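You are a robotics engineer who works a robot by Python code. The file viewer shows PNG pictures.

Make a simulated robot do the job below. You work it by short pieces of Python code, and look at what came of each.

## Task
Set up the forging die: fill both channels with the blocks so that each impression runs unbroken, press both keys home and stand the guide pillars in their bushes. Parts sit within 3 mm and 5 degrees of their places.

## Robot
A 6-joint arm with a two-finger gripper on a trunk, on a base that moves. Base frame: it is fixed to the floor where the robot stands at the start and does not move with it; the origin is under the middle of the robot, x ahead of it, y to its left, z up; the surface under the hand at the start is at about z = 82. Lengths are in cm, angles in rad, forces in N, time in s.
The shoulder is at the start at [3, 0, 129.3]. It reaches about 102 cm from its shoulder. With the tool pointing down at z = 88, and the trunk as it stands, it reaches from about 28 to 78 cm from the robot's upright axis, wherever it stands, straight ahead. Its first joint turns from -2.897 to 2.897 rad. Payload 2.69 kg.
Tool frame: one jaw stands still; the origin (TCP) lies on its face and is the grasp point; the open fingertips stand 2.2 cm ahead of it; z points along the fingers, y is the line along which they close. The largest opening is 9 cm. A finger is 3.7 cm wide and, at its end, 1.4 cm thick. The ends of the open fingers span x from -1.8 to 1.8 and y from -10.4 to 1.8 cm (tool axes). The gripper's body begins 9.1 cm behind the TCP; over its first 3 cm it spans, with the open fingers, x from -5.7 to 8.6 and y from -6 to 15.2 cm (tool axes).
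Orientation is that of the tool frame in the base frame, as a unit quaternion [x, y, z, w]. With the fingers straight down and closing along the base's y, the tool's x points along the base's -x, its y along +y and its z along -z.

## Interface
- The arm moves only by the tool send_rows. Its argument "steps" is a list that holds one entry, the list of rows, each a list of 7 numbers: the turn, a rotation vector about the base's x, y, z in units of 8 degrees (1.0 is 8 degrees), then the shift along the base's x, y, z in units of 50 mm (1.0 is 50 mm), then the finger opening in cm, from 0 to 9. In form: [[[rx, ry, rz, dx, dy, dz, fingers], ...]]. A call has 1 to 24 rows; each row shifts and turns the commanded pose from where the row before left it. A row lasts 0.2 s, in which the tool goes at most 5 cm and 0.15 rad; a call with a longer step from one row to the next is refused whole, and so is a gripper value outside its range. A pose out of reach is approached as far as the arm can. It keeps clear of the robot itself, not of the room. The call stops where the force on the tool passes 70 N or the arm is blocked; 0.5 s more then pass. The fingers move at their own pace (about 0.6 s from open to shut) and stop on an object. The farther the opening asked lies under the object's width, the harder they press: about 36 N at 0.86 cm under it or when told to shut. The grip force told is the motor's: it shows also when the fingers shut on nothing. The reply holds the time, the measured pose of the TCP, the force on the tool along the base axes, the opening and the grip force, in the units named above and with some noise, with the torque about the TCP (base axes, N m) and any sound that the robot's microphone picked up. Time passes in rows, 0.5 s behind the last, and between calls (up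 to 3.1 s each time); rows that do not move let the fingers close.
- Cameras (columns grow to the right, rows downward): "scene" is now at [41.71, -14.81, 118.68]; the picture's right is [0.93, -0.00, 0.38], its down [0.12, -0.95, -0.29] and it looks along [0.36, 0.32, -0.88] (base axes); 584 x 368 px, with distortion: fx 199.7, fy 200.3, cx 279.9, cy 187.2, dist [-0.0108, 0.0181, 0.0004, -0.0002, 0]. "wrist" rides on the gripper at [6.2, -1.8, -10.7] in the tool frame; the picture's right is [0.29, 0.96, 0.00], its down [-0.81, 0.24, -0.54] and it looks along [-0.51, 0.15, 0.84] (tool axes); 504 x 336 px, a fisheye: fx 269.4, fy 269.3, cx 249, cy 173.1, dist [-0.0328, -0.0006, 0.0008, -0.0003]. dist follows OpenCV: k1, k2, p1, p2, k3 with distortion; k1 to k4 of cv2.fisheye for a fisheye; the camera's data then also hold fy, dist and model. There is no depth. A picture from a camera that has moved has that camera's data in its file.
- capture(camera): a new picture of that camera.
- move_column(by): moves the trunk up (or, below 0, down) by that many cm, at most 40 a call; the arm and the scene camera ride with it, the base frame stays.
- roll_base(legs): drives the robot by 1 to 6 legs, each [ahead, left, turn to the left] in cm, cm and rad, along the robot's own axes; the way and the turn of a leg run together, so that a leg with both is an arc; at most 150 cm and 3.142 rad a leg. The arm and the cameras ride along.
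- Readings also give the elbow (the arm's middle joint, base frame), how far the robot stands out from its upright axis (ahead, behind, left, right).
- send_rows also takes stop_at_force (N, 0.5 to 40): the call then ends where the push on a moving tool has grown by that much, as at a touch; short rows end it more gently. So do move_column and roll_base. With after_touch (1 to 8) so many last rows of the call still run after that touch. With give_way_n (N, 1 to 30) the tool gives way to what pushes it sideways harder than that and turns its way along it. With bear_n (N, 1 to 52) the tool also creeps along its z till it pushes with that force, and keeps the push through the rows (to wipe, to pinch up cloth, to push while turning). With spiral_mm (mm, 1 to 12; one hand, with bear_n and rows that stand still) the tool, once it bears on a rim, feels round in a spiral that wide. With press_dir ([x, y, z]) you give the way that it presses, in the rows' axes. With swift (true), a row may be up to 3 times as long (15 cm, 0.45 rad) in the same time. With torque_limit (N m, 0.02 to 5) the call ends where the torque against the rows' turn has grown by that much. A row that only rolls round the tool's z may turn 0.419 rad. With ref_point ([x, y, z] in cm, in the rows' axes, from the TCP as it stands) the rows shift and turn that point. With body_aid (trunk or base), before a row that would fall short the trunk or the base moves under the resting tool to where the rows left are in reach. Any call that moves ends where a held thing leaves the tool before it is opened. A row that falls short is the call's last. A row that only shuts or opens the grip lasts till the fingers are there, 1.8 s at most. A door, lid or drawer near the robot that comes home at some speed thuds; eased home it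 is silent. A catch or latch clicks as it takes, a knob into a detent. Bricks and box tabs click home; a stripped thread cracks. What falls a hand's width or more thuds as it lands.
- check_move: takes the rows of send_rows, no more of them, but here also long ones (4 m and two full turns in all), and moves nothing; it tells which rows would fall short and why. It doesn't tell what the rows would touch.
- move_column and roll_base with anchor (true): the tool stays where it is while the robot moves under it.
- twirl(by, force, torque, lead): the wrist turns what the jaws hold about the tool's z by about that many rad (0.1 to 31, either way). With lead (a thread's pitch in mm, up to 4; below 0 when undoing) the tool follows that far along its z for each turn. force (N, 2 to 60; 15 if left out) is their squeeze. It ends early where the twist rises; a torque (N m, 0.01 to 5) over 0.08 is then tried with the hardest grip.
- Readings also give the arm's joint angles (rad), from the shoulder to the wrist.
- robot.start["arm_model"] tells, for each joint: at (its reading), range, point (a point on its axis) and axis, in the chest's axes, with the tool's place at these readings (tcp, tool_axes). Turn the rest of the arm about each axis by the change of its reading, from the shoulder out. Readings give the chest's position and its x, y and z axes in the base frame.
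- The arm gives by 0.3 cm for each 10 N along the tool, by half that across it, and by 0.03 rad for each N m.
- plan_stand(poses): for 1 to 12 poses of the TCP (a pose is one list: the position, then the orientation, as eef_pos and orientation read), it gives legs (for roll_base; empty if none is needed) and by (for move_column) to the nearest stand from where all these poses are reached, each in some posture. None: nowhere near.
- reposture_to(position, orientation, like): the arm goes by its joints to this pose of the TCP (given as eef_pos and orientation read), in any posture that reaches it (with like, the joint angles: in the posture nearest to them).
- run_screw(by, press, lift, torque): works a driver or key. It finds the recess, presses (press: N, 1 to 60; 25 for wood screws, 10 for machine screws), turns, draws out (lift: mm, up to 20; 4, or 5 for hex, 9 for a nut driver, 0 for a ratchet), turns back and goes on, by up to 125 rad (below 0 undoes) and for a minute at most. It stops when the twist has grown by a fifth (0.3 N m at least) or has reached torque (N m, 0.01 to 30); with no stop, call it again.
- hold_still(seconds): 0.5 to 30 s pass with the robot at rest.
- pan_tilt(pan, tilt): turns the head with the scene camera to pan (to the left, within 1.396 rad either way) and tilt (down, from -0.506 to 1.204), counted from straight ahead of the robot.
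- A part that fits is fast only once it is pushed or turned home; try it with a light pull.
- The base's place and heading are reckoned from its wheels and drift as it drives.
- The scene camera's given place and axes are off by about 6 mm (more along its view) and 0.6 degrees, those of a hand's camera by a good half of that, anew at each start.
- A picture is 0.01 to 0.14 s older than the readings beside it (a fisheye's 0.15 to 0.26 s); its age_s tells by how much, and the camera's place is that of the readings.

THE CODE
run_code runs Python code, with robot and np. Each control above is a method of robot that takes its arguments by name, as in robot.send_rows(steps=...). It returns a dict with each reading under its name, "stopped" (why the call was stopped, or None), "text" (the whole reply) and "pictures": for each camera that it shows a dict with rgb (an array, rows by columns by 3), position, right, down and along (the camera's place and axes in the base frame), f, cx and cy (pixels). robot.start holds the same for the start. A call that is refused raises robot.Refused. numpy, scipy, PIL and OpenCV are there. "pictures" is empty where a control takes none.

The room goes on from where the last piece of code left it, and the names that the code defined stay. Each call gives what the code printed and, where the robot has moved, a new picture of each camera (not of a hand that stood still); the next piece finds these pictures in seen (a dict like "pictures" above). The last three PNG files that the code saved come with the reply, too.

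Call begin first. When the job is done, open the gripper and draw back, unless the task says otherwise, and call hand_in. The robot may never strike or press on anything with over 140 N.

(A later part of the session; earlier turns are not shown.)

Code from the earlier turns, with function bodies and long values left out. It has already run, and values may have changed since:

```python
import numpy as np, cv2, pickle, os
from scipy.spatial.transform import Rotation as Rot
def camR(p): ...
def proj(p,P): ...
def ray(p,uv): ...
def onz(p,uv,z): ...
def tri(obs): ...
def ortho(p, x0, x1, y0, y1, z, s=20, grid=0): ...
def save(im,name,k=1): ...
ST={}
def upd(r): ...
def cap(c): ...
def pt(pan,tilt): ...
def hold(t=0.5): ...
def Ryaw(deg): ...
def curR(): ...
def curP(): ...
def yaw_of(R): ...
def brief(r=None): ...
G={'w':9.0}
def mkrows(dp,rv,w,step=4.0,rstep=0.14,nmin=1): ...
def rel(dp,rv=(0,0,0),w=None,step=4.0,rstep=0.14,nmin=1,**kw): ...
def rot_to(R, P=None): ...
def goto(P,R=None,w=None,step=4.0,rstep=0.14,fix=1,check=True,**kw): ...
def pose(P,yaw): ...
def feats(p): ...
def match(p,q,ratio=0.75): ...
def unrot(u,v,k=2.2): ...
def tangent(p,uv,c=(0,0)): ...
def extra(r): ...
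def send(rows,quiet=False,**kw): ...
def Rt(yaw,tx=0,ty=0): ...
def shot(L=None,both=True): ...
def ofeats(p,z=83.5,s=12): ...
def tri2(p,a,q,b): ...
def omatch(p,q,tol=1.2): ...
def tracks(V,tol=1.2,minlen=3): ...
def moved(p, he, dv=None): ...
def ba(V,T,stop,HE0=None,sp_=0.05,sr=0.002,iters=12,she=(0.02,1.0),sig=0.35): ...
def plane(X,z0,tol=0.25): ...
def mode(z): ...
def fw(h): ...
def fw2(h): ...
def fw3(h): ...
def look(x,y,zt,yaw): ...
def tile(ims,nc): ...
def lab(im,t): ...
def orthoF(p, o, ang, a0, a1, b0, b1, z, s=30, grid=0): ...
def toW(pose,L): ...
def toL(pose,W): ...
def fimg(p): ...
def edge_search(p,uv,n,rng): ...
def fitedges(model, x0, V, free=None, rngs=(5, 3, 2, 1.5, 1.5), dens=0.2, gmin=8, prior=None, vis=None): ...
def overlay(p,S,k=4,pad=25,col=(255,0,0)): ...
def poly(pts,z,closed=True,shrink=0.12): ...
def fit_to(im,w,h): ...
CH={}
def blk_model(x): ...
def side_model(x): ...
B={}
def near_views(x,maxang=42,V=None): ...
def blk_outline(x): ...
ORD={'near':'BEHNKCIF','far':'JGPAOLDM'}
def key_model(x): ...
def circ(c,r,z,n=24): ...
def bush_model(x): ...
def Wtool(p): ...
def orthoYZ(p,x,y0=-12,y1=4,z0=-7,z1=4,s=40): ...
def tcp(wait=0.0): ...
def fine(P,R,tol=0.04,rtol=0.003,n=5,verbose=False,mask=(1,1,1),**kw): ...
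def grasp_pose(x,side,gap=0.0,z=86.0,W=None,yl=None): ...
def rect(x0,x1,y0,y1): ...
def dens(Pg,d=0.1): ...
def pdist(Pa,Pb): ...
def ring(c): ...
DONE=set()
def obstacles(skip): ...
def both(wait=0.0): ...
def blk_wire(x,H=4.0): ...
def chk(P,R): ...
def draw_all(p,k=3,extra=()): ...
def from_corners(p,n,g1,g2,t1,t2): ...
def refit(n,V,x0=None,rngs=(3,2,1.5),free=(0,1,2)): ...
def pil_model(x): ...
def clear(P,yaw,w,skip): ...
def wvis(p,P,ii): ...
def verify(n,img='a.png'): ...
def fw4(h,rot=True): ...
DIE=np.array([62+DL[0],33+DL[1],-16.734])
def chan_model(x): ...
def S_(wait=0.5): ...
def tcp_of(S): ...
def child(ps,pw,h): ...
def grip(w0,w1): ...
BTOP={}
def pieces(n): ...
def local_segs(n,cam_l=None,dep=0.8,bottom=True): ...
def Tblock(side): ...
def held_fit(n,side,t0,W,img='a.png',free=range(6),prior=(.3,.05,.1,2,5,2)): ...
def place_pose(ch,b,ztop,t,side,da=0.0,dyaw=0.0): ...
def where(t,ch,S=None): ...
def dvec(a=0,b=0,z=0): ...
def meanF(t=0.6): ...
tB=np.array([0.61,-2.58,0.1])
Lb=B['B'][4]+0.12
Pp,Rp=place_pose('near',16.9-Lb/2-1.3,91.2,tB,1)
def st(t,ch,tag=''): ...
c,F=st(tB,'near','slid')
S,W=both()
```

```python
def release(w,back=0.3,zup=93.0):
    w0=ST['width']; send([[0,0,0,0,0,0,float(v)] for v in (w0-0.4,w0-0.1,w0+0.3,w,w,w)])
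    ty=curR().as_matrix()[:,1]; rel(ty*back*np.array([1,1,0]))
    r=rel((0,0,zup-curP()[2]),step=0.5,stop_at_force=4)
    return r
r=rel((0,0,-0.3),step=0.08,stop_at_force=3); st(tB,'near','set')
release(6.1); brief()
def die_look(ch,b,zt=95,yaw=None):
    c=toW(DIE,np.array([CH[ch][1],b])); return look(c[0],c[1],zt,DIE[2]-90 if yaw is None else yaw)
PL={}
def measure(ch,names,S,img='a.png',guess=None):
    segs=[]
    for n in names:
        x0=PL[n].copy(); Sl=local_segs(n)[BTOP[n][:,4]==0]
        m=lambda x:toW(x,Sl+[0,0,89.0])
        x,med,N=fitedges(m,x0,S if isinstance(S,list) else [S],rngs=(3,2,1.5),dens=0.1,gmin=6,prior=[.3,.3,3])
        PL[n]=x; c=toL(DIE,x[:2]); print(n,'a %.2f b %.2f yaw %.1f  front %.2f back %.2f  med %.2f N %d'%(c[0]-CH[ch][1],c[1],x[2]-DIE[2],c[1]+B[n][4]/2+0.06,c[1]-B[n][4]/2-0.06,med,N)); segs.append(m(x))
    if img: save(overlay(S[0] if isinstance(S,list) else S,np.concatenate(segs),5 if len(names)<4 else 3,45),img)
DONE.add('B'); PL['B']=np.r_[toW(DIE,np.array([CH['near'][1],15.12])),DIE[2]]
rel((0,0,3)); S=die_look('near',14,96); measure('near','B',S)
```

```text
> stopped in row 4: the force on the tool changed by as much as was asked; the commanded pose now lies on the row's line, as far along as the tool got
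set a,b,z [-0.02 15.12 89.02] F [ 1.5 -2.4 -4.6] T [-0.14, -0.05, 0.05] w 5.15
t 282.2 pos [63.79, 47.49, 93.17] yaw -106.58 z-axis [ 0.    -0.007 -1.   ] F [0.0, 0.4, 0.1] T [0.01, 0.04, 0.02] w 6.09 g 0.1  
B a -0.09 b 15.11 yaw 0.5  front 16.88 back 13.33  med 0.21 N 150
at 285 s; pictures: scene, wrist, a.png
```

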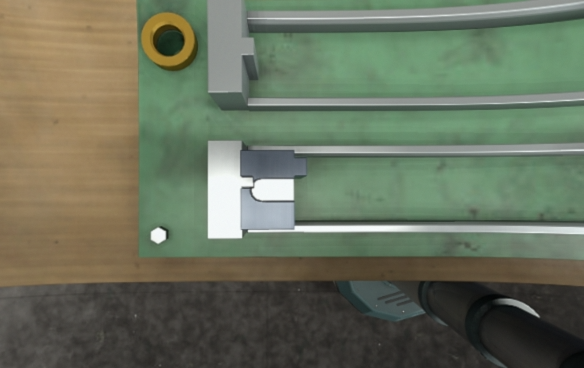

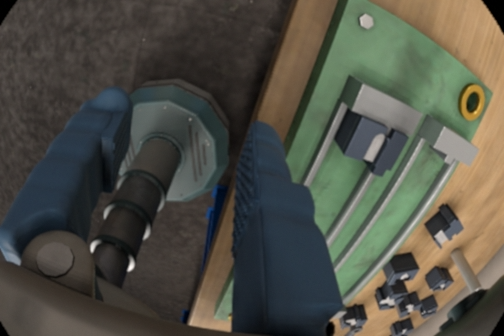

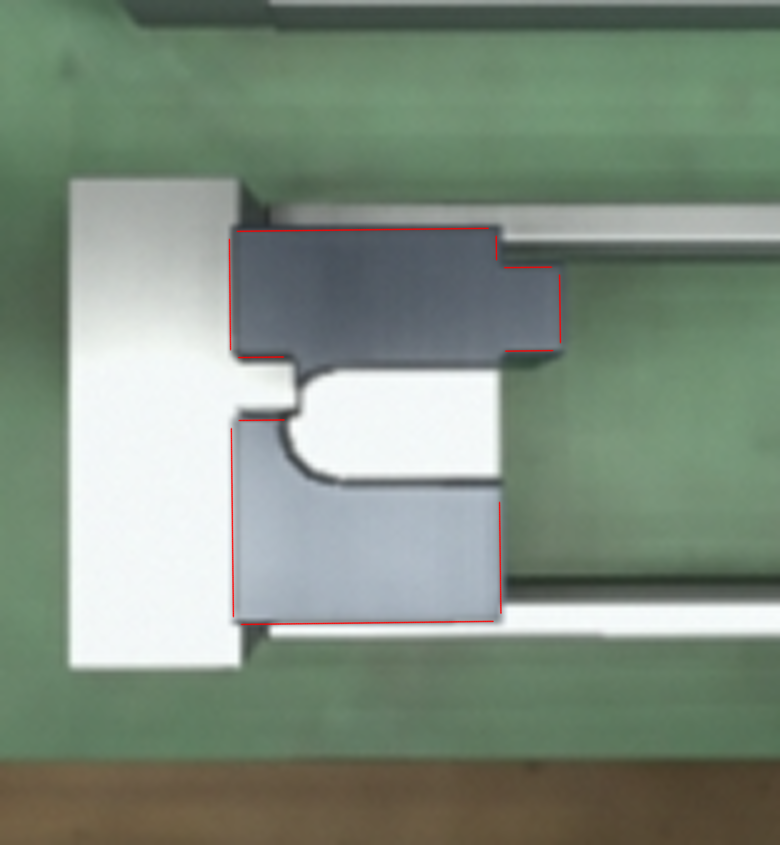

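```python
class Halt(Exception): pass
ZT=100.0
def travel(P,R,w=None,z=ZT):
    # straight up to the travel height, across, (no descent)
    c=curP()
    if c[2]<z-0.5:
        r=rel((0,0,z-c[2]),step=2.5)
        if r['stopped']: raise Halt(r['stopped'])
    R=Ryaw(R) if np.isscalar(R) else R
    r=goto((P[0],P[1],z),R,w=w,fix=0,step=3.5,rstep=0.13)
    if r['stopped'] or np.linalg.norm(curP()-(P[0],P[1],z))>0.6: raise Halt('travel fell short %s'%curP())
def verify(n,img=None):
    S,W=both(0.5); Sl=local_segs(n)[BTOP[n][:,4]==0]
    m=lambda x:toW(x,Sl+[0,0,86.0])
    xw,med,N=fitedges(m,B[n][:3],[W],rngs=(5,3,2,1.5),dens=0.1,gmin=6,prior=[1,1,10],vis=wvis)
    d=toL(B[n],xw[:2]); print('verify',n,'shift',d.round(2),'turn %.1f med %.2f N %d of %d'%(xw[2]-B[n][2],med,N,2*len(Sl)))
    G['vim']=overlay(W,m(B[n][:3]),4,40)
    if img: save(G['vim'],img)
    return np.linalg.norm(d)<0.25 and abs(xw[2]-B[n][2])<3 and N>1.1*len(Sl) and med<0.45
HELD={}
def pick(n,side,z=86.1,gap=0.3,op=1.0,yl=None,zt=ZT):
    x=B[n]; Wd=x[3]+0.1; P,yw=grasp_pose(x,side,gap,z,yl=yl); cl=clear(P,yw,Wd+op,n); print('pick',n,P.round(2),round(yw,1),cl)
    if any(c[2]<0.25 for c in cl): raise Halt('clearance')
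    travel(P,yw,w=Wd+op,z=zt)
    r=goto((P[0],P[1],94),yw,fix=0,step=2.5,stop_at_force=None) if False else goto((P[0],P[1],96),yw,fix=0,step=2.5)
    r=goto((P[0],P[1],89.6),yw,fix=0,stop_at_force=4)
    if r['stopped']: raise Halt('touch on the way down')
    fine((P[0],P[1],89.6),yw,tol=0.08,rtol=0.007,n=4)
    if not verify(n): save(G['vim'],'a.png'); raise Halt('block not where expected')
    p,_=tcp(); r=rel(P-p,step=0.6,stop_at_force=4)
    if r['stopped']: brief(); raise Halt('touch at the block')
    P,yw=grasp_pose(x,side,0.08,z,yl=yl); fine(P,yw,tol=0.08,rtol=0.008,n=3)
    grip(Wd+op,Wd-0.2); grip(Wd-0.2,Wd-1.2)
    if abs(ST['width']-Wd)>0.3: brief(); raise Halt('odd width')
    Pg,Rg=tcp(0.5); t0=Rg.inv().apply(np.array([*x[:2],86.0])-Pg); t0[1]=-ST['width']/2 if False else -(2.58 if Wd<5.5 else 2.88)
    rel((0,0,1.0),step=0.5); rel((0,0,3.5),step=1.5); F=meanF(); print('lifted F',F.round(1),'w',ST['width'])
    S,W=both(); xh=held_fit(n,side,t0,W,None); 
    Wt=Wtool(W); G['him']=overlay(Wt,((Rot.from_rotvec(np.radians(xh[3:6]))*Tblock(side)).apply(local_segs(n).reshape(-1,3))+xh[:3]).reshape(-1,2,3),4,40)
    HELD.update(n=n,side=side,t=t0,fit=xh,wt=-F[2]); DONE.add(n)
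    if np.abs(xh[:2]-t0[:2]).max()>0.2 or np.abs(xh[3:]).max()>2.5: save(G['him'],'a.png'); raise Halt('block sits oddly')
def back_face(ch):
    done=[k for k in ORD[ch] if k in PL]
    if not done: return 16.9
    k=done[-1]; return toL(DIE,PL[k][:2])[1]-B[k][4]/2-0.06
def put(ch,gapb=1.25):
    n,side,t=HELD['n'],HELD['side'],HELD['t']; Lb=B[n][4]+0.12; bt=back_face(ch)-Lb/2
    Pp,Rp=place_pose(ch,bt-gapb,91.0,t,side)
    travel(Pp,Rp); goto((Pp[0],Pp[1],94.5),Rp,fix=0,step=2); fine((Pp[0],Pp[1],94.5),Rp,tol=0.12,rtol=0.01,n=2)
    r=goto(Pp,Rp,fix=0,stop_at_force=4)
    if r['stopped']: raise Halt('touch above the channel')
    fine(Pp,Rp,tol=0.06,rtol=0.006,n=5); c=where(t,ch,G['S'])
    r=rel(dvec(-c[0],0,89.25-c[2]),step=0.3,stop_at_force=6); c,F=st(t,ch,'down')
    if c[2]>89.5: raise Halt('did not go down')
    seat(ch,bt)
def seat(ch,bt):
    n,side,t=HELD['n'],HELD['side'],HELD['t']; c=where(t,ch)
    r=rel(dvec(-c[0],bt+0.45-c[1],89.15-c[2]),step=0.15,stop_at_force=6,quiet=True); c,F=st(t,ch,'slid (aim %.2f)'%bt)
    if c[1]<bt-0.2: raise Halt('stopped short')
    finish(ch)
def finish(ch):
    n,side,t=HELD['n'],HELD['side'],HELD['t']
    r=rel((0,0,-0.45),step=0.08,stop_at_force=3,quiet=True); c,F=st(t,ch,'set')
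    if abs(c[2]-89.0)>0.2: raise Halt('odd height')
    r=release(B[n][3]+1.0)
    if r['stopped']: raise Halt('touch on the way up')
    PL[n]=np.r_[toW(DIE,np.array([CH[ch][1],c[1]])),DIE[2]]; HELD.clear()
    rel((0,0,4.5)); S=die_look(ch,c[1]+1,97.5,DIE[2]+90 if (side<0 or c[1]<5) else DIE[2]-90); measure(ch,[k for k in ORD[ch] if k in PL],S,'b.png')
for n in ORD['near'][1:]+ORD['far']:
    for side in (1,-1):
        P,yw=grasp_pose(B[n],side,0.3,86.1); d=P[:2]-(17.5,10.2); j7=(np.degrees(np.arctan2(d[1],d[0]))-yw+180)%360-180
        print(n,side,P.round(1),'r %.1f j7 %.0f'%(np.linalg.norm(d),j7),clear(P,yw,B[n][3]+1.1,n))
```

```text
E 1 [69.1  8.  86.1] r 51.6 j7 -96 [('fixed', 'die', 0.9)]
E -1 [74.9  8.4 86.1] r 57.4 j7 85 [('moving', 'die', 0.4)]
H 1 [79.  30.9 86.1] r 64.9 j7 -122 []
H -1 [82.8 35.4 86.1] r 69.9 j7 61 []
N 1 [ 95.2 -28.5  86.1] r 86.8 j7 84 []
N -1 [ 89.7 -26.5  86.1] r 81.0 j7 -97 []
K 1 [96.5  0.1 86.1] r 79.7 j7 148 []
K -1 [94.1  5.3 86.1] r 76.7 j7 -29 [('head', 'P2', 1.4)]
C 1 [60.6 -3.5 86.1] r 45.2 j7 58 []
C -1 [55.  -4.9 86.1] r 40.4 j7 -126 [('moving', 'D', 1.2)]
I 1 [83.3  7.1 86.1] r 65.9 j7 -115 []
I -1 [88.6  9.3 86.1] r 71.1 j7 67 []
F 1 [73.3 24.2 86.1] r 57.5 j7 -77 [('fixed', 'die', 0.3)]
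F -1 [79.1 24.4 86.1] r 63.2 j7 102 [('moving', 'die', -0.2), ('head', 'P2', -2.6)]
J 1 [93.2 14.9 86.1] r 75.9 j7 116 []
J -1 [87.3 17.4 86.1] r 70.2 j7 -61 []
G 1 [77.4 11.9 86.1] r 59.9 j7 -171 [('moving', 'F', 1.5)]
G -1 [78.2 18.2 86.1] r 61.3 j7 15 [('moving', 'E', 1.1)]
P 1 [ 78.4 -30.3  86.1] r 73.1 j7 -127 []
P -1 [ 84.7 -29.9  86.1] r 78.3 j7 56 []
A 1 [ 40.3 -15.3  86.1] r 34.2 j7 -14 []
A -1 [ 36.7 -20.6  86.1] r 36.3 j7 156 []
O 1 [ 81.7 -23.   86.1] r 72.3 j7 -144 []
O -1 [ 87.5 -20.1  86.1] r 76.2 j7 40 []
L 1 [89.2 -8.  86.1] r 74.0 j7 -115 []
L -1 [95.5 -6.7 86.1] r 79.8 j7 66 []
D 1 [64.  -5.2 86.1] r 48.9 j7 -81 [('head', 'P1', 1.3)]
D -1 [69.7 -8.  86.1] r 55.3 j7 98 [('moving', 'C', 1.1)]
M 1 [ 93.1 -18.6  86.1] r 80.9 j7 -117 []
M -1 [ 99.5 -17.9  86.1] r 86.7 j7 65 []
at 285 s; pictures: none, as the robot has not moved
```

```python
pick('E',1); save(np.hstack([fit_to(G['vim'],700,700),fit_to(G['him'],700,700)]),'a.png')
```

```text
pick E [69.06  8.01 86.1 ] -266.4 [('fixed', 'die', 0.9)]
verify E shift [ 0.06 -0.05] turn -0.4 med 0.22 N 117 of 118
lifted F [ 0.2 -0.2 -4. ] w 5.17
held E t [ 0.58 -2.58  0.08] moved [-0.2   0.    0.04] rot deg [1.4 0.3 0.7] med 0.22 N 150
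at 308 s; pictures: scene, wrist, a.png
```

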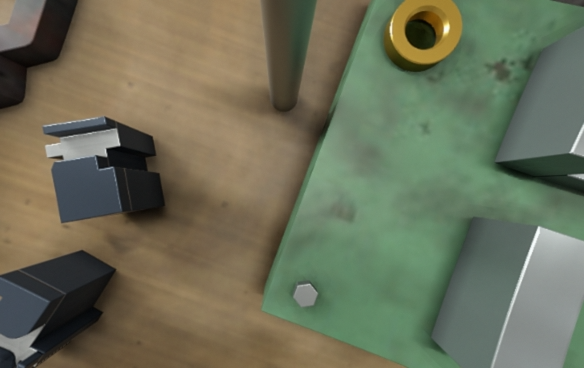

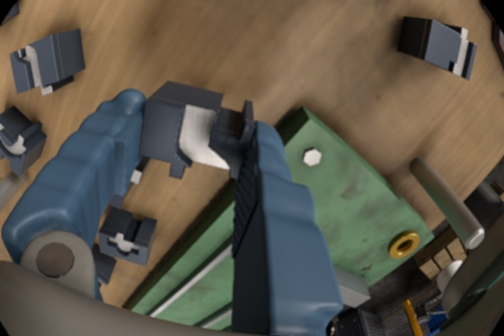

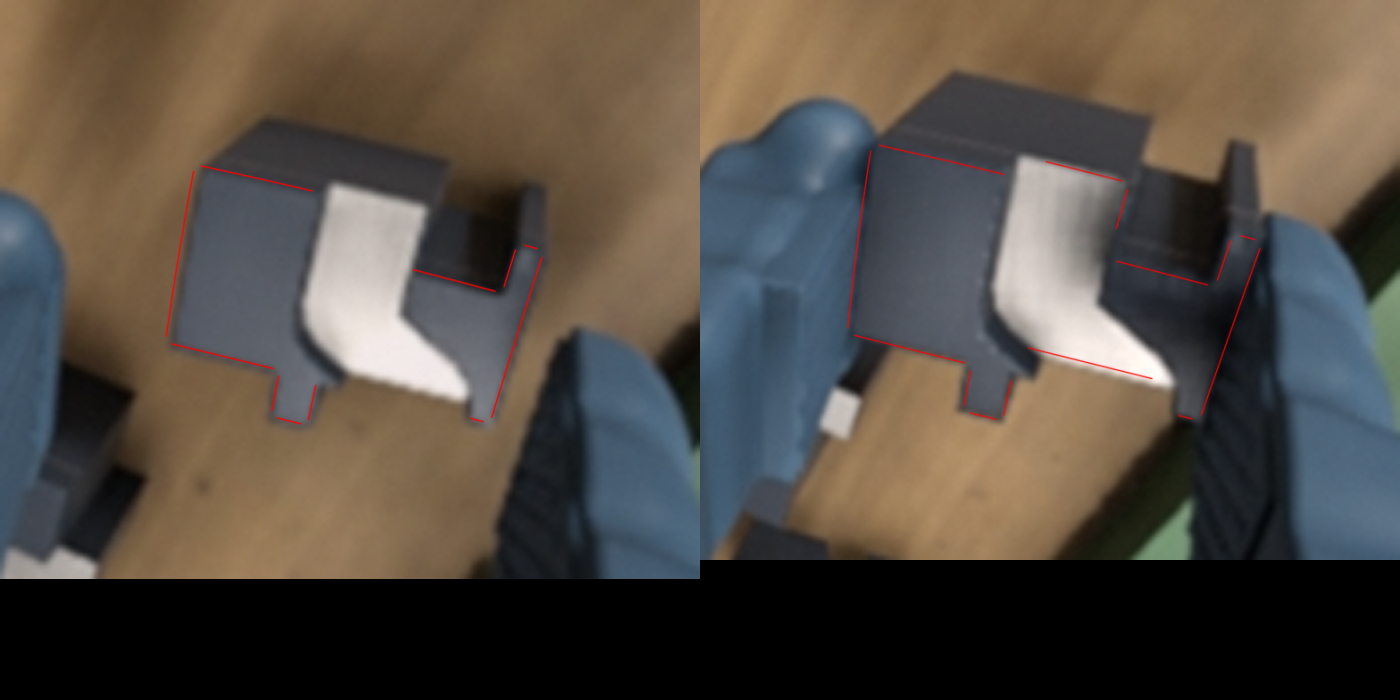

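```python
HELD['t']=np.array([0.62,-2.59,0.06]); put('near')
```

```text
down a,b,z [-0.04 10.52 89.28] F [ 0.3 -0.2 -4.4] T [-0.07, -0.1, 0.0] w 5.17
slid (aim 11.85) a,b,z [ 0.08 11.   89.17] F [-0.3 -1.  -4.4] T [-0.06, -0.07, 0.07] w 5.17
Traceback (most recent call last):
  File "code52", line 2, in <module>
    HELD['t']=np.array([0.62,-2.59,0.06]); put('near')
                                           ~~~^^^^^^^^
  File "code50", line 55, in put
    seat(ch,bt)
    ~~~~^^^^^^^
  File "code50", line 59, in seat
    if c[1]<bt-0.2: raise Halt('stopped short')
                    ^^^^^^^^^^^^^^^^^^^^^^^^^^^
Halt: stopped short
at 325 s; pictures: scene, wrist
```

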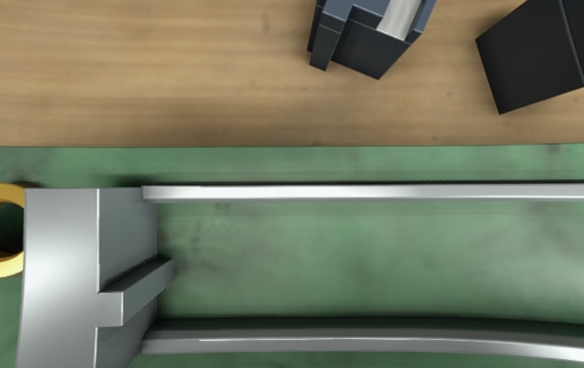

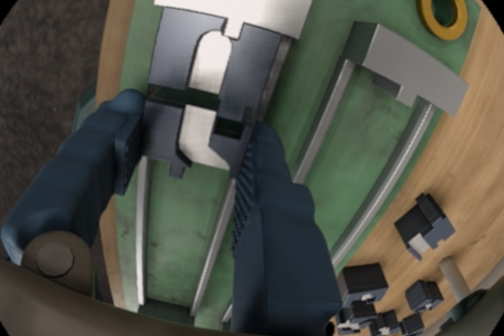

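```python
def prev_a(ch):
    done=[k for k in ORD[ch] if k in PL]
    if not done: return 0.0
    k=done[-1]; return toL(DIE,toW(PL[k],np.array([B[k][9],-B[k][4]/2-0.8])))[0]-CH[ch][1]-B[k][9]
def seat(ch,bt,tries=7):
    n,side,t=HELD['n'],HELD['side'],HELD['t']; a0=float(np.clip(prev_a(ch),-0.07,0.07)); offs=[0,0,0.06,-0.06,0,0.1,-0.1]
    for k in range(tries):
        c=where(t,ch); a=a0+offs[k]
        if c[1]>bt-0.95 and k+HELD.get('tried',0)>0: rel(dvec(a-c[0],-0.12,89.17-c[2])); c=where(t,ch)
        r=rel(dvec(a-c[0],bt+0.45-c[1],89.15-c[2]),step=0.15,stop_at_force=6,quiet=True); c,F=st(t,ch,'slid (aim %.2f, %.2f)'%(a,bt))
        if c[1]>bt-0.2: break
        if c[1]>bt-0.6: raise Halt('stopped halfway')
    else: raise Halt('stopped short')
    finish(ch)
HELD['tried']=1; print(prev_a('near')); seat('near',back_face('near')-(B['E'][4]+0.12)/2)
```

```text
-0.06588225085948207
slid (aim -0.07, 11.85) a,b,z [-0.05 11.82 89.19] F [ 1.8 -1.9 -4.4] T [-0.08, -0.15, 0.11] w 5.17
set a,b,z [-0.04 11.81 89.  ] F [ 1.7 -1.1 -5. ] T [-0.1, -0.17, 0.08] w 5.17
B a -0.10 b 15.11 yaw 0.2  front 16.88 back 13.33  med 0.19 N 150
E a -0.09 b 11.75 yaw -0.4  front 13.23 back 10.27  med 0.15 N 122
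at 338 s; pictures: scene, wrist, b.png
```

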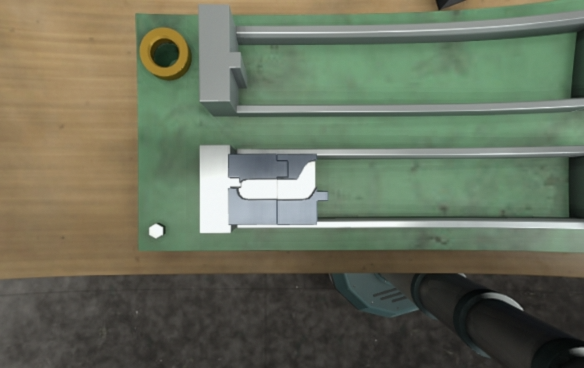

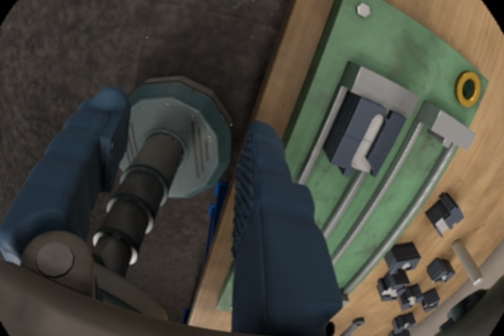

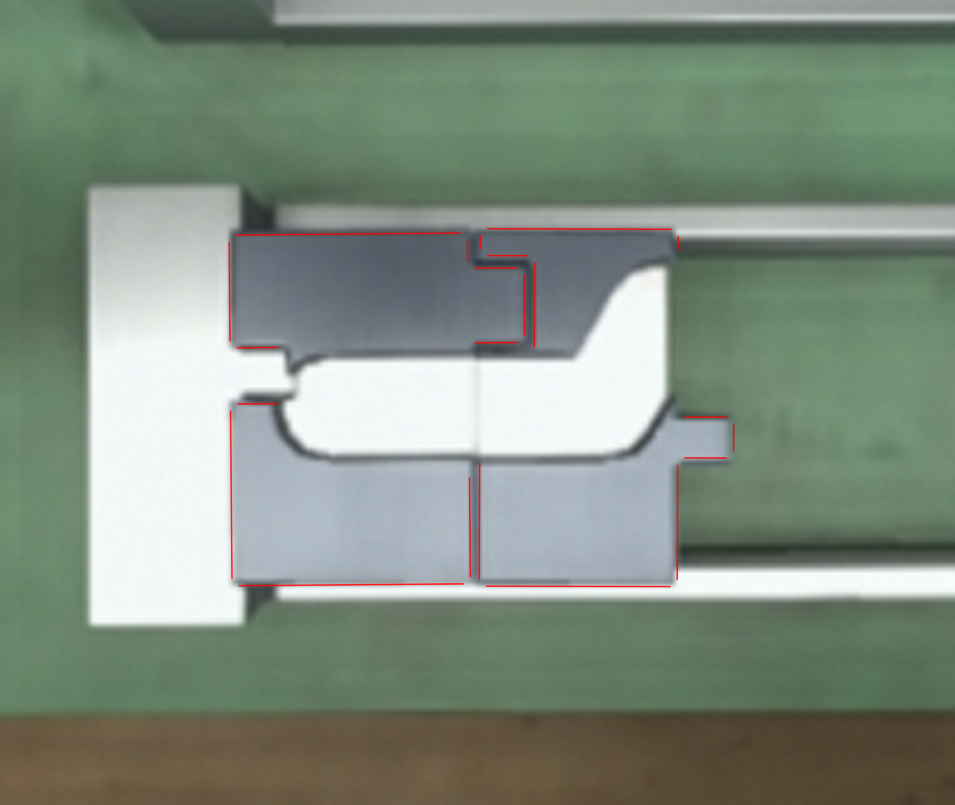

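```python
def use_fit():
    t=HELD['t'].copy(); t[0]=0.3*t[0]+0.7*HELD['fit'][0]; HELD['t']=t
def show(): save(np.hstack([fit_to(G['vim'],600,520),fit_to(G['him'],600,520)]),'a.png')
def put(ch,gapb=1.25):
    n,side,t=HELD['n'],HELD['side'],HELD['t']; Lb=B[n][4]+0.12; bt=back_face(ch)-Lb/2-0.05; a0=float(np.clip(prev_a(ch),-0.06,0.06))
    Pp,Rp=place_pose(ch,bt-gapb,91.0,t,side,a0*0.5)
    travel(Pp,Rp); goto((Pp[0],Pp[1],94.5),Rp,fix=0,step=2); fine((Pp[0],Pp[1],94.5),Rp,tol=0.12,rtol=0.01,n=2)
    r=goto(Pp,Rp,fix=0,stop_at_force=4)
    if r['stopped']: raise Halt('touch above the channel')
    fine(Pp,Rp,tol=0.06,rtol=0.006,n=5); c=where(t,ch,G['S'])
    r=rel(dvec(a0*0.5-c[0],0,89.25-c[2]),step=0.3,stop_at_force=6); c,F=st(t,ch,'down')
    if c[2]>89.5: raise Halt('did not go down')
    seat(ch,bt)
pick('H',1); show(); use_fit(); put('near')
```

```text
pick H [79.03 30.89 86.1 ] -219.8 []
verify H shift [-0.01  0.03] turn 1.2 med 0.32 N 136 of 132
lifted F [-0.5  0.2 -5.5] w 5.16
held H t [ 0.19 -2.59  0.19] moved [-0.17 -0.01  0.12] rot deg [0.4 1.5 0.1] med 0.17 N 153
down a,b,z [-0.02  7.12 89.37] F [-0.2  0.2 -5.2] T [-0.05, -0.14, -0.01] w 5.16
slid (aim -0.07, 8.40) a,b,z [ 0.11  7.69 89.24] F [-2.2 -0.  -6.1] T [-0.05, -0.08, 0.02] w 5.16
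slid (aim -0.07, 8.40) a,b,z [-0.04  7.96 89.15] F [ 3.7  0.9 -5.2] T [-0.08, -0.31, 0.01] w 5.16
Traceback (most recent call last):
  File "code54", line 15, in <module>
    pick('H',1); show(); use_fit(); put('near')
                                    ~~~^^^^^^^^
  File "code54", line 14, in put
    seat(ch,bt)
    ~~~~^^^^^^^
  File "code53", line 13, in seat
    if c[1]>bt-0.6: raise Halt('stopped halfway')
                    ^^^^^^^^^^^^^^^^^^^^^^^^^^^^^
Halt: stopped halfway
at 381 s; pictures: scene, wrist, a.png
```

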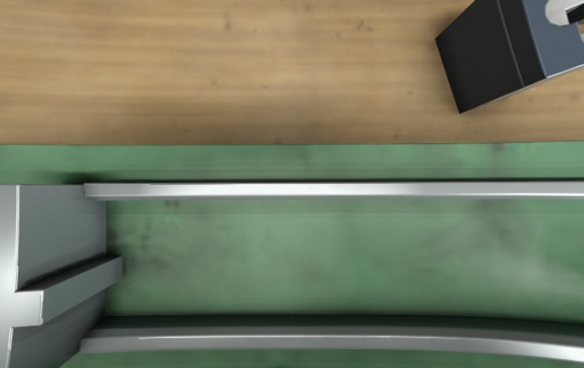

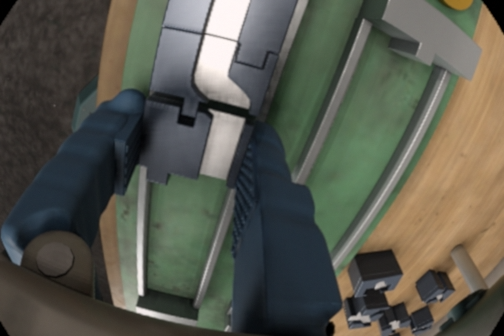

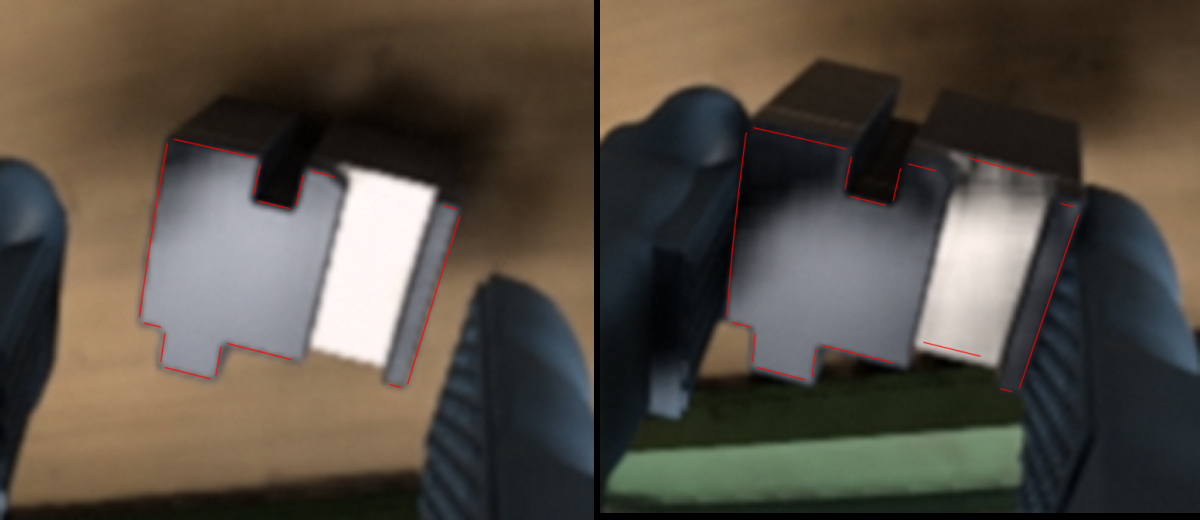

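```python
def seat(ch,bt,tries=9):
    n,side,t=HELD['n'],HELD['side'],HELD['t']; a0=float(np.clip(prev_a(ch),-0.07,0.07)); offs=[0,0,0.06,-0.06,0,0.1,-0.1,0,0]; miss=0
    for k in range(tries):
        F=meanF(); c=where(t,ch); a=a0+offs[miss]; lim=7
        if c[1]>bt-0.62: a=c[0]+np.clip(F[0],-6,6)*0.012; lim=9
        elif c[1]>bt-0.95: rel(dvec(a-c[0],-0.12,89.17-c[2])); c=where(t,ch); miss+=1
        r=rel(dvec(a-c[0],bt+0.45-c[1],89.15-c[2]),step=0.15,stop_at_force=lim,quiet=True); c,F=st(t,ch,'slid (aim %.2f, %.2f)'%(a,bt))
        if c[1]>bt-0.15 or (c[1]>bt-0.3 and k>0 and abs(c[1]-last)<0.05): break
        last=c[1]
    else: raise Halt('stopped short')
    finish(ch)
seat('near',8.40)
```

```text
slid (aim 0.01, 8.40) a,b,z [-0.04  8.44 89.09] F [ 4.7 -1.7 -4.6] T [-0.18, -0.26, 0.02] w 5.16
set a,b,z [-0.04  8.44 89.01] F [ 3.4 -0.9 -4.5] T [-0.14, -0.26, 0.02] w 5.16
B a -0.07 b 15.10 yaw 0.1  front 16.88 back 13.32  med 0.15 N 150
E a -0.06 b 11.78 yaw 0.4  front 13.26 back 10.29  med 0.20 N 122
H a -0.10 b 8.51 yaw 0.3  front 10.33 back 6.69  med 0.22 N 136
at 394 s; pictures: scene, wrist, b.png
```

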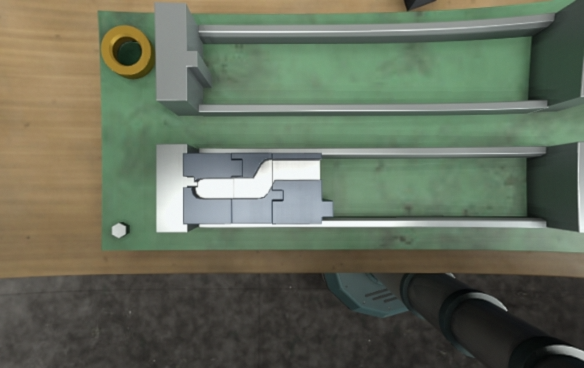

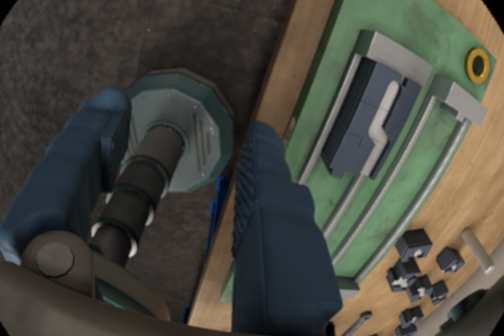

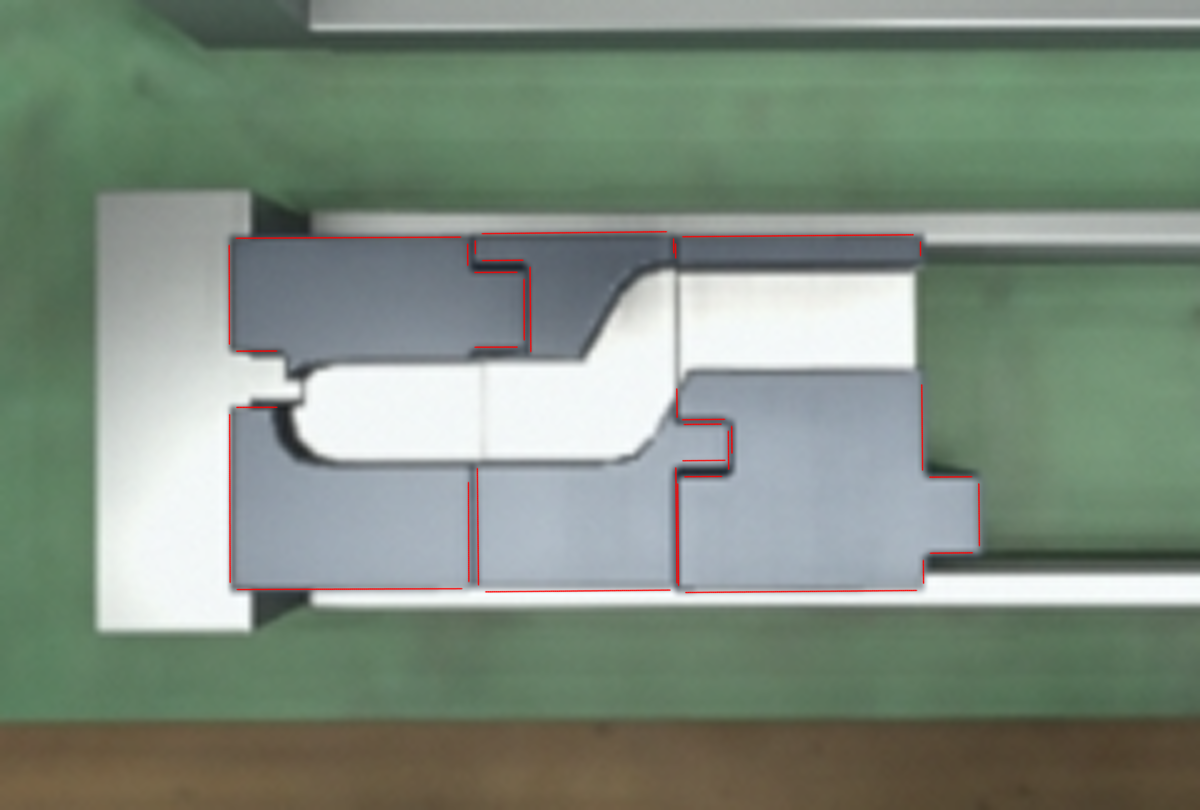

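```python
Pn,ywn=grasp_pose(B['N'],-1,0.3,86.1); print(Pn,ywn)
travel((65,5),20,z=104)
r=upd(robot.move_column(by=-15,anchor=True)); print(r['text'])
travel((80,-21),ywn,w=6.3)
for z in (100,96,92,89.6,86.1): print(z,chk((Pn[0],Pn[1],z),ywn))
```

```text
[ 89.6897 -26.4677  86.1   ] 69.8022339575524
time: 402.4
eef_pos: [64.84, 5.12, 104.09]
orientation: [-0.174, 0.985, 0.0, -0.003]
ft_force: [-0.8, -0.2, 0.3]
wrist_torque: [-0.03, 0.03, 0.01]
width: 6.12
grip_force: 0.2
joint angles: [0.112, 0.293, 0.0, 2.068, -0.003, 0.782, -0.457]
elbow: [35.71, 8.56, 151.87]
trunk travel left (down, up): [-21.1, 32.9]
robot x, y, heading: [17.04, 10.09, -0.002]
stands out: [53.0, 27.0, 27.0, 27.0]
chest position: [17.6, 10.19, 114.34]
chest axes: [[1.0, -0.0004, -0.0024], [0.0004, 1.0, 0.0002], [0.0024, -0.0002, 1.0]]
head pan, tilt: [0.002, -0.002]
100 would fall short: row 2 (row 2: the arm is stretched; short by 0.5 cm and 0.0 rad; the last pose is in reach with the trunk moved by 5.0 cm; with body_aid the robot looks for a place from which the rows are in reach)
96 every row is in reach
92 every row is in reach
89.6 every row is in reach
86.1 every row is in reach
at 405 s; pictures: scene, wrist
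```

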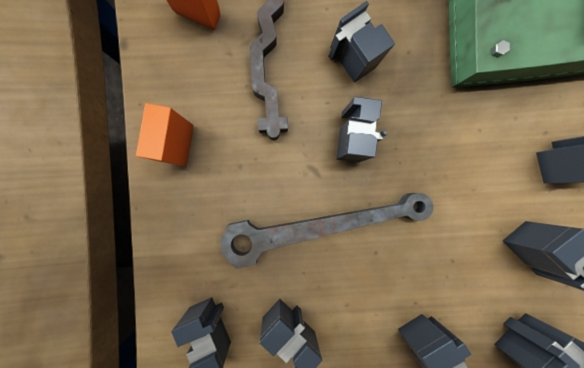

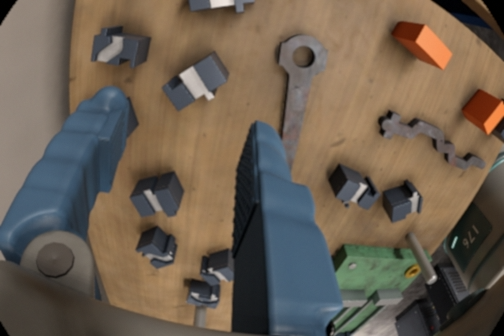

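```python
pick('N',-1,zt=96); show(); print(ST['joint angles'])
rel((0,0,3),step=2); goto((80,-20,100),fix=0,step=3); brief()
```

```text
pick N [ 89.69 -26.47  86.1 ] 69.8 []
verify N shift [0.03 0.03] turn -0.4 med 0.32 N 124 of 122
   > out of reach, approached as far as the arm can: row 1 (row 1: the arm is stretched; short by 0.3 cm and 0.0 rad)
lifted F [ 0.3 -0.  -4.3] w 5.16
held N t [-0.84 -2.57  0.17] moved [-0.13  0.01  0.09] rot deg [1.7 0.8 0.4] med 0.17 N 149
[0.487, 1.454, 0.0, 0.25, 0.0, 1.44, -1.705]
t 425.4 pos [79.86, -20.03, 99.91] yaw 69.80 z-axis [-0.002  0.003 -1.   ] F [0.6, 0.8, -4.0] T [0.04, 0.11, -0.01] w 5.16 g 35.3
at 425 s; pictures: scene, wrist, a.png
```

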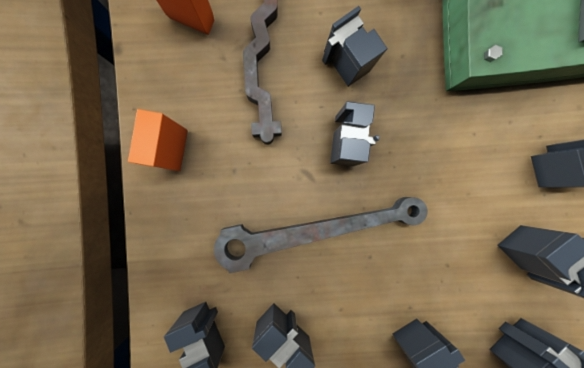

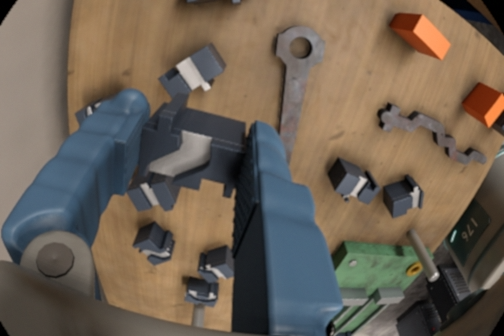

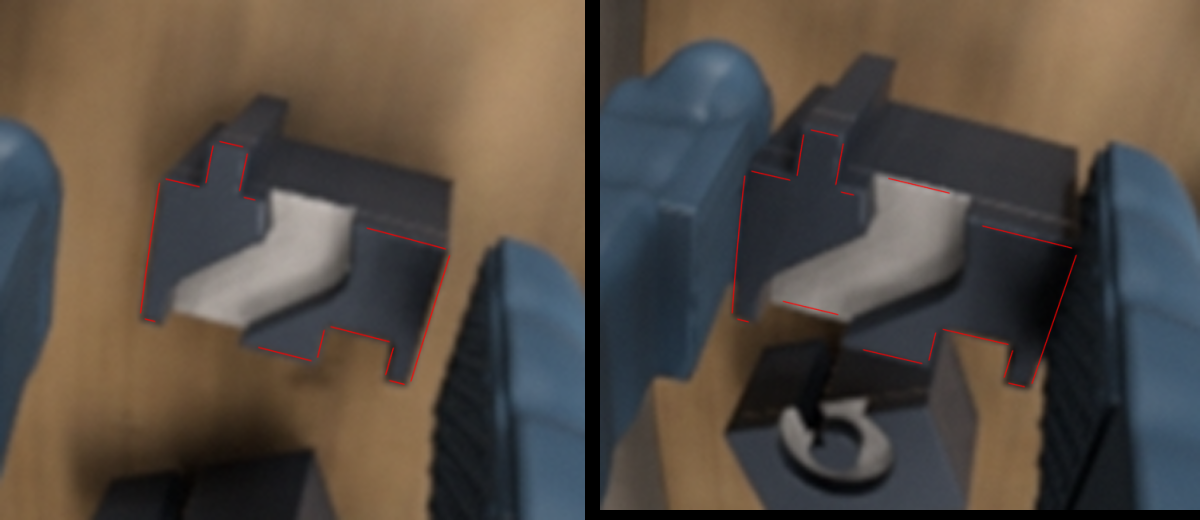

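```python
HELD['t'][0]=-0.77; put('near')
```

```text
down a,b,z [-0.04  3.87 89.28] F [-0.2 -0.3 -3.8] T [0.0, 0.12, -0.02] w 5.16
slid (aim -0.07, 5.20) a,b,z [-0.09  4.51 89.11] F [ 0.9  0.4 -4.2] T [-0.01, 0.09, -0.02] w 5.16
slid (aim -0.07, 5.20) a,b,z [-0.09  5.31 89.22] F [ 2.4 -1.6 -4.9] T [0.0, 0.03, 0.05] w 5.16
set a,b,z [-0.06  5.22 89.09] F [ 1.1 -0.6 -3.6] T [-0.01, 0.1, 0.01] w 5.16
B a -0.02 b 15.17 yaw -0.3  front 16.94 back 13.39  med 0.36 N 150
E a 0.00 b 11.86 yaw 1.3  front 13.34 back 10.38  med 0.20 N 122
H a -0.04 b 8.54 yaw 0.5  front 10.36 back 6.72  med 0.18 N 136
N a 0.02 b 5.20 yaw 0.0  front 6.63 back 3.76  med 0.17 N 125
at 454 s; pictures: scene, wrist, b.png
```

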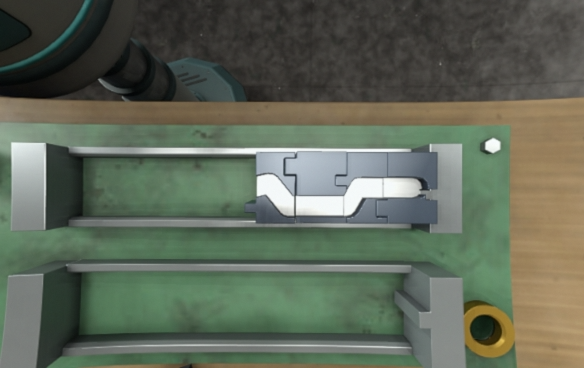

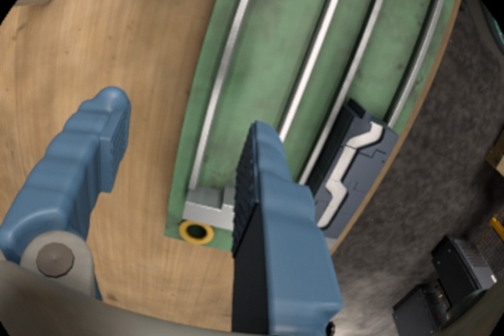

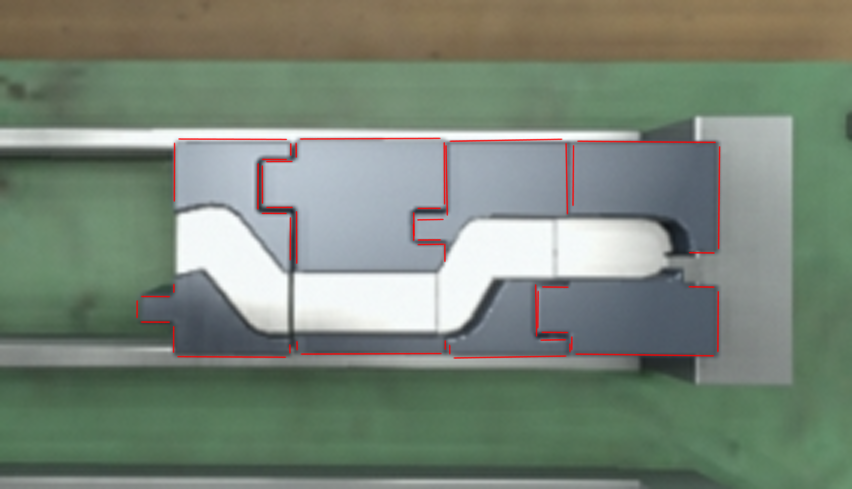

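```python
travel((75,10),-20,z=101); travel((80,0),-100,z=101)
pick('K',1,zt=99); show(); use_fit(); rel((0,0,4),step=2); goto((86,0,100),fix=0,step=3); put('near')
```

```text
pick K [96.54  0.1  86.1 ] -154.8 []
verify K shift [-0.01  0.1 ] turn -0.1 med 0.16 N 126 of 126
lifted F [ 0.2 -0.2 -5.8] w 5.14
held K t [ 0.38 -2.6   0.11] moved [ 0.04 -0.02 -0.08] rot deg [-2.5  0.3 -0.4] med 0.15 N 150
down a,b,z [-0.01  0.67 89.27] F [-0.1  0.2 -6. ] T [-0.02, -0.12, 0.0] w 5.14
slid (aim 0.02, 1.84) a,b,z [-0.03  1.93 89.18] F [ 0.8 -2.  -5.7] T [-0.07, -0.12, 0.03] w 5.14
set a,b,z [-0.03  1.94 89.14] F [ 0.9 -1.5 -6. ] T [-0.08, -0.13, 0.05] w 5.14
B a -0.02 b 15.17 yaw -0.2  front 16.94 back 13.39  med 0.21 N 150
E a -0.02 b 11.88 yaw 0.3  front 13.36 back 10.40  med 0.09 N 122
H a -0.04 b 8.56 yaw -0.2  front 10.38 back 6.74  med 0.05 N 136
N a -0.02 b 5.20 yaw -0.2  front 6.64 back 3.76  med 0.11 N 125
K a -0.01 b 1.99 yaw 0.8  front 3.86 back 0.11  med 0.24 N 129
at 511 s; pictures: scene, wrist, a.png, b.png
```

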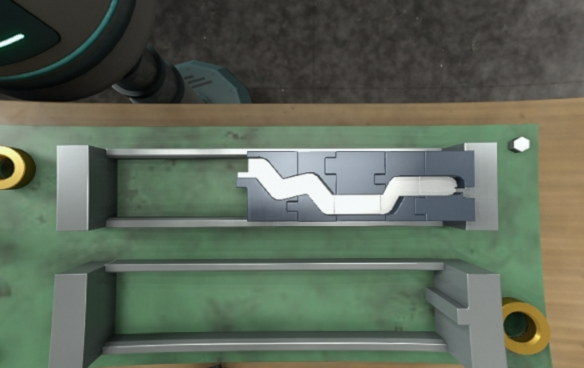

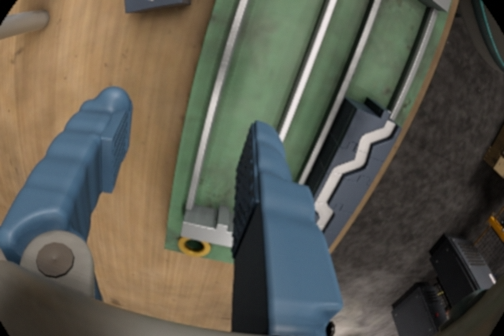

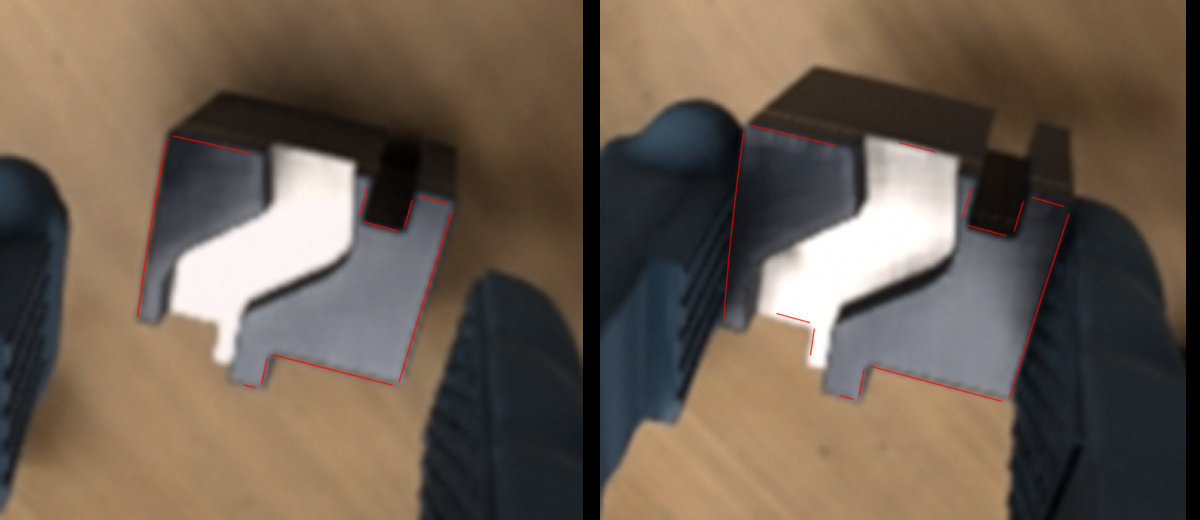

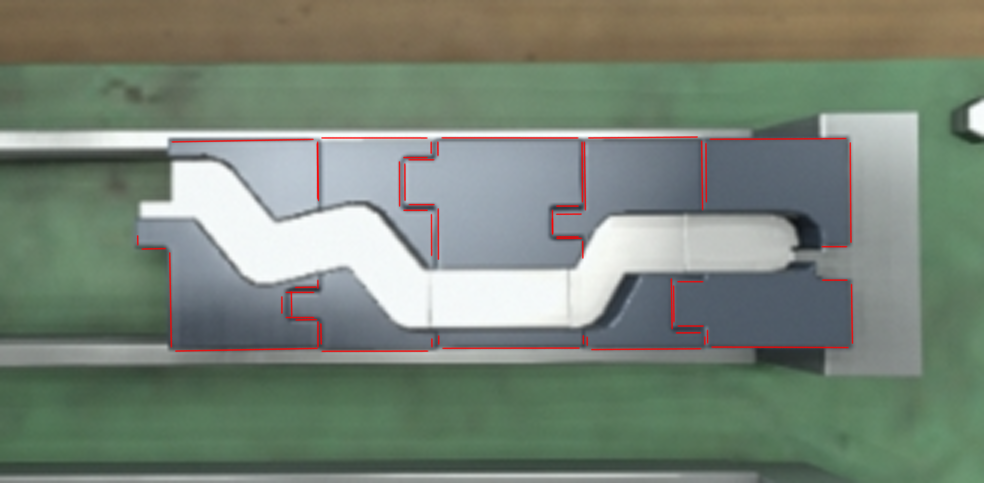

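```python
travel((62,15),0)
pick('C',1); show(); use_fit(); put('near')
```

```text
pick C [60.58 -3.48 86.1 ] -75.7 []
verify C shift [-0.01 -0.08] turn 0.3 med 0.19 N 117 of 114
lifted F [-0.   0.2 -4.7] w 5.17
held C t [ 0.64 -2.56 -0.01] moved [ 0.06  0.02 -0.14] rot deg [-0.4 -0.5 -0.2] med 0.06 N 146
down a,b,z [-0.03 -2.83 89.14] F [ 0.9 -0.  -5.2] T [-0.06, -0.18, -0.04] w 5.17
slid (aim 0.02, -1.51) a,b,z [ 0.04 -1.47 89.17] F [ 0.1 -1.5 -5.3] T [-0.1, -0.1, 0.02] w 5.17
set a,b,z [ 0.04 -1.47 89.13] F [ 0.3 -1.3 -4.5] T [-0.05, -0.16, -0.03] w 5.17
B a -0.01 b 15.17 yaw 0.1  front 16.95 back 13.39  med 0.09 N 150
E a 0.00 b 11.86 yaw 0.6  front 13.34 back 10.38  med 0.16 N 122
H a -0.02 b 8.56 yaw -0.2  front 10.38 back 6.74  med 0.23 N 136
N a -0.00 b 5.22 yaw 0.6  front 6.66 back 3.79  med 0.23 N 125
K a 0.03 b 1.91 yaw -0.7  front 3.78 back 0.03  med 0.23 N 129
C a 0.01 b -1.46 yaw -0.9  front 0.12 back -3.04  med 0.27 N 117
at 558 s; pictures: scene, wrist, a.png, b.png
```

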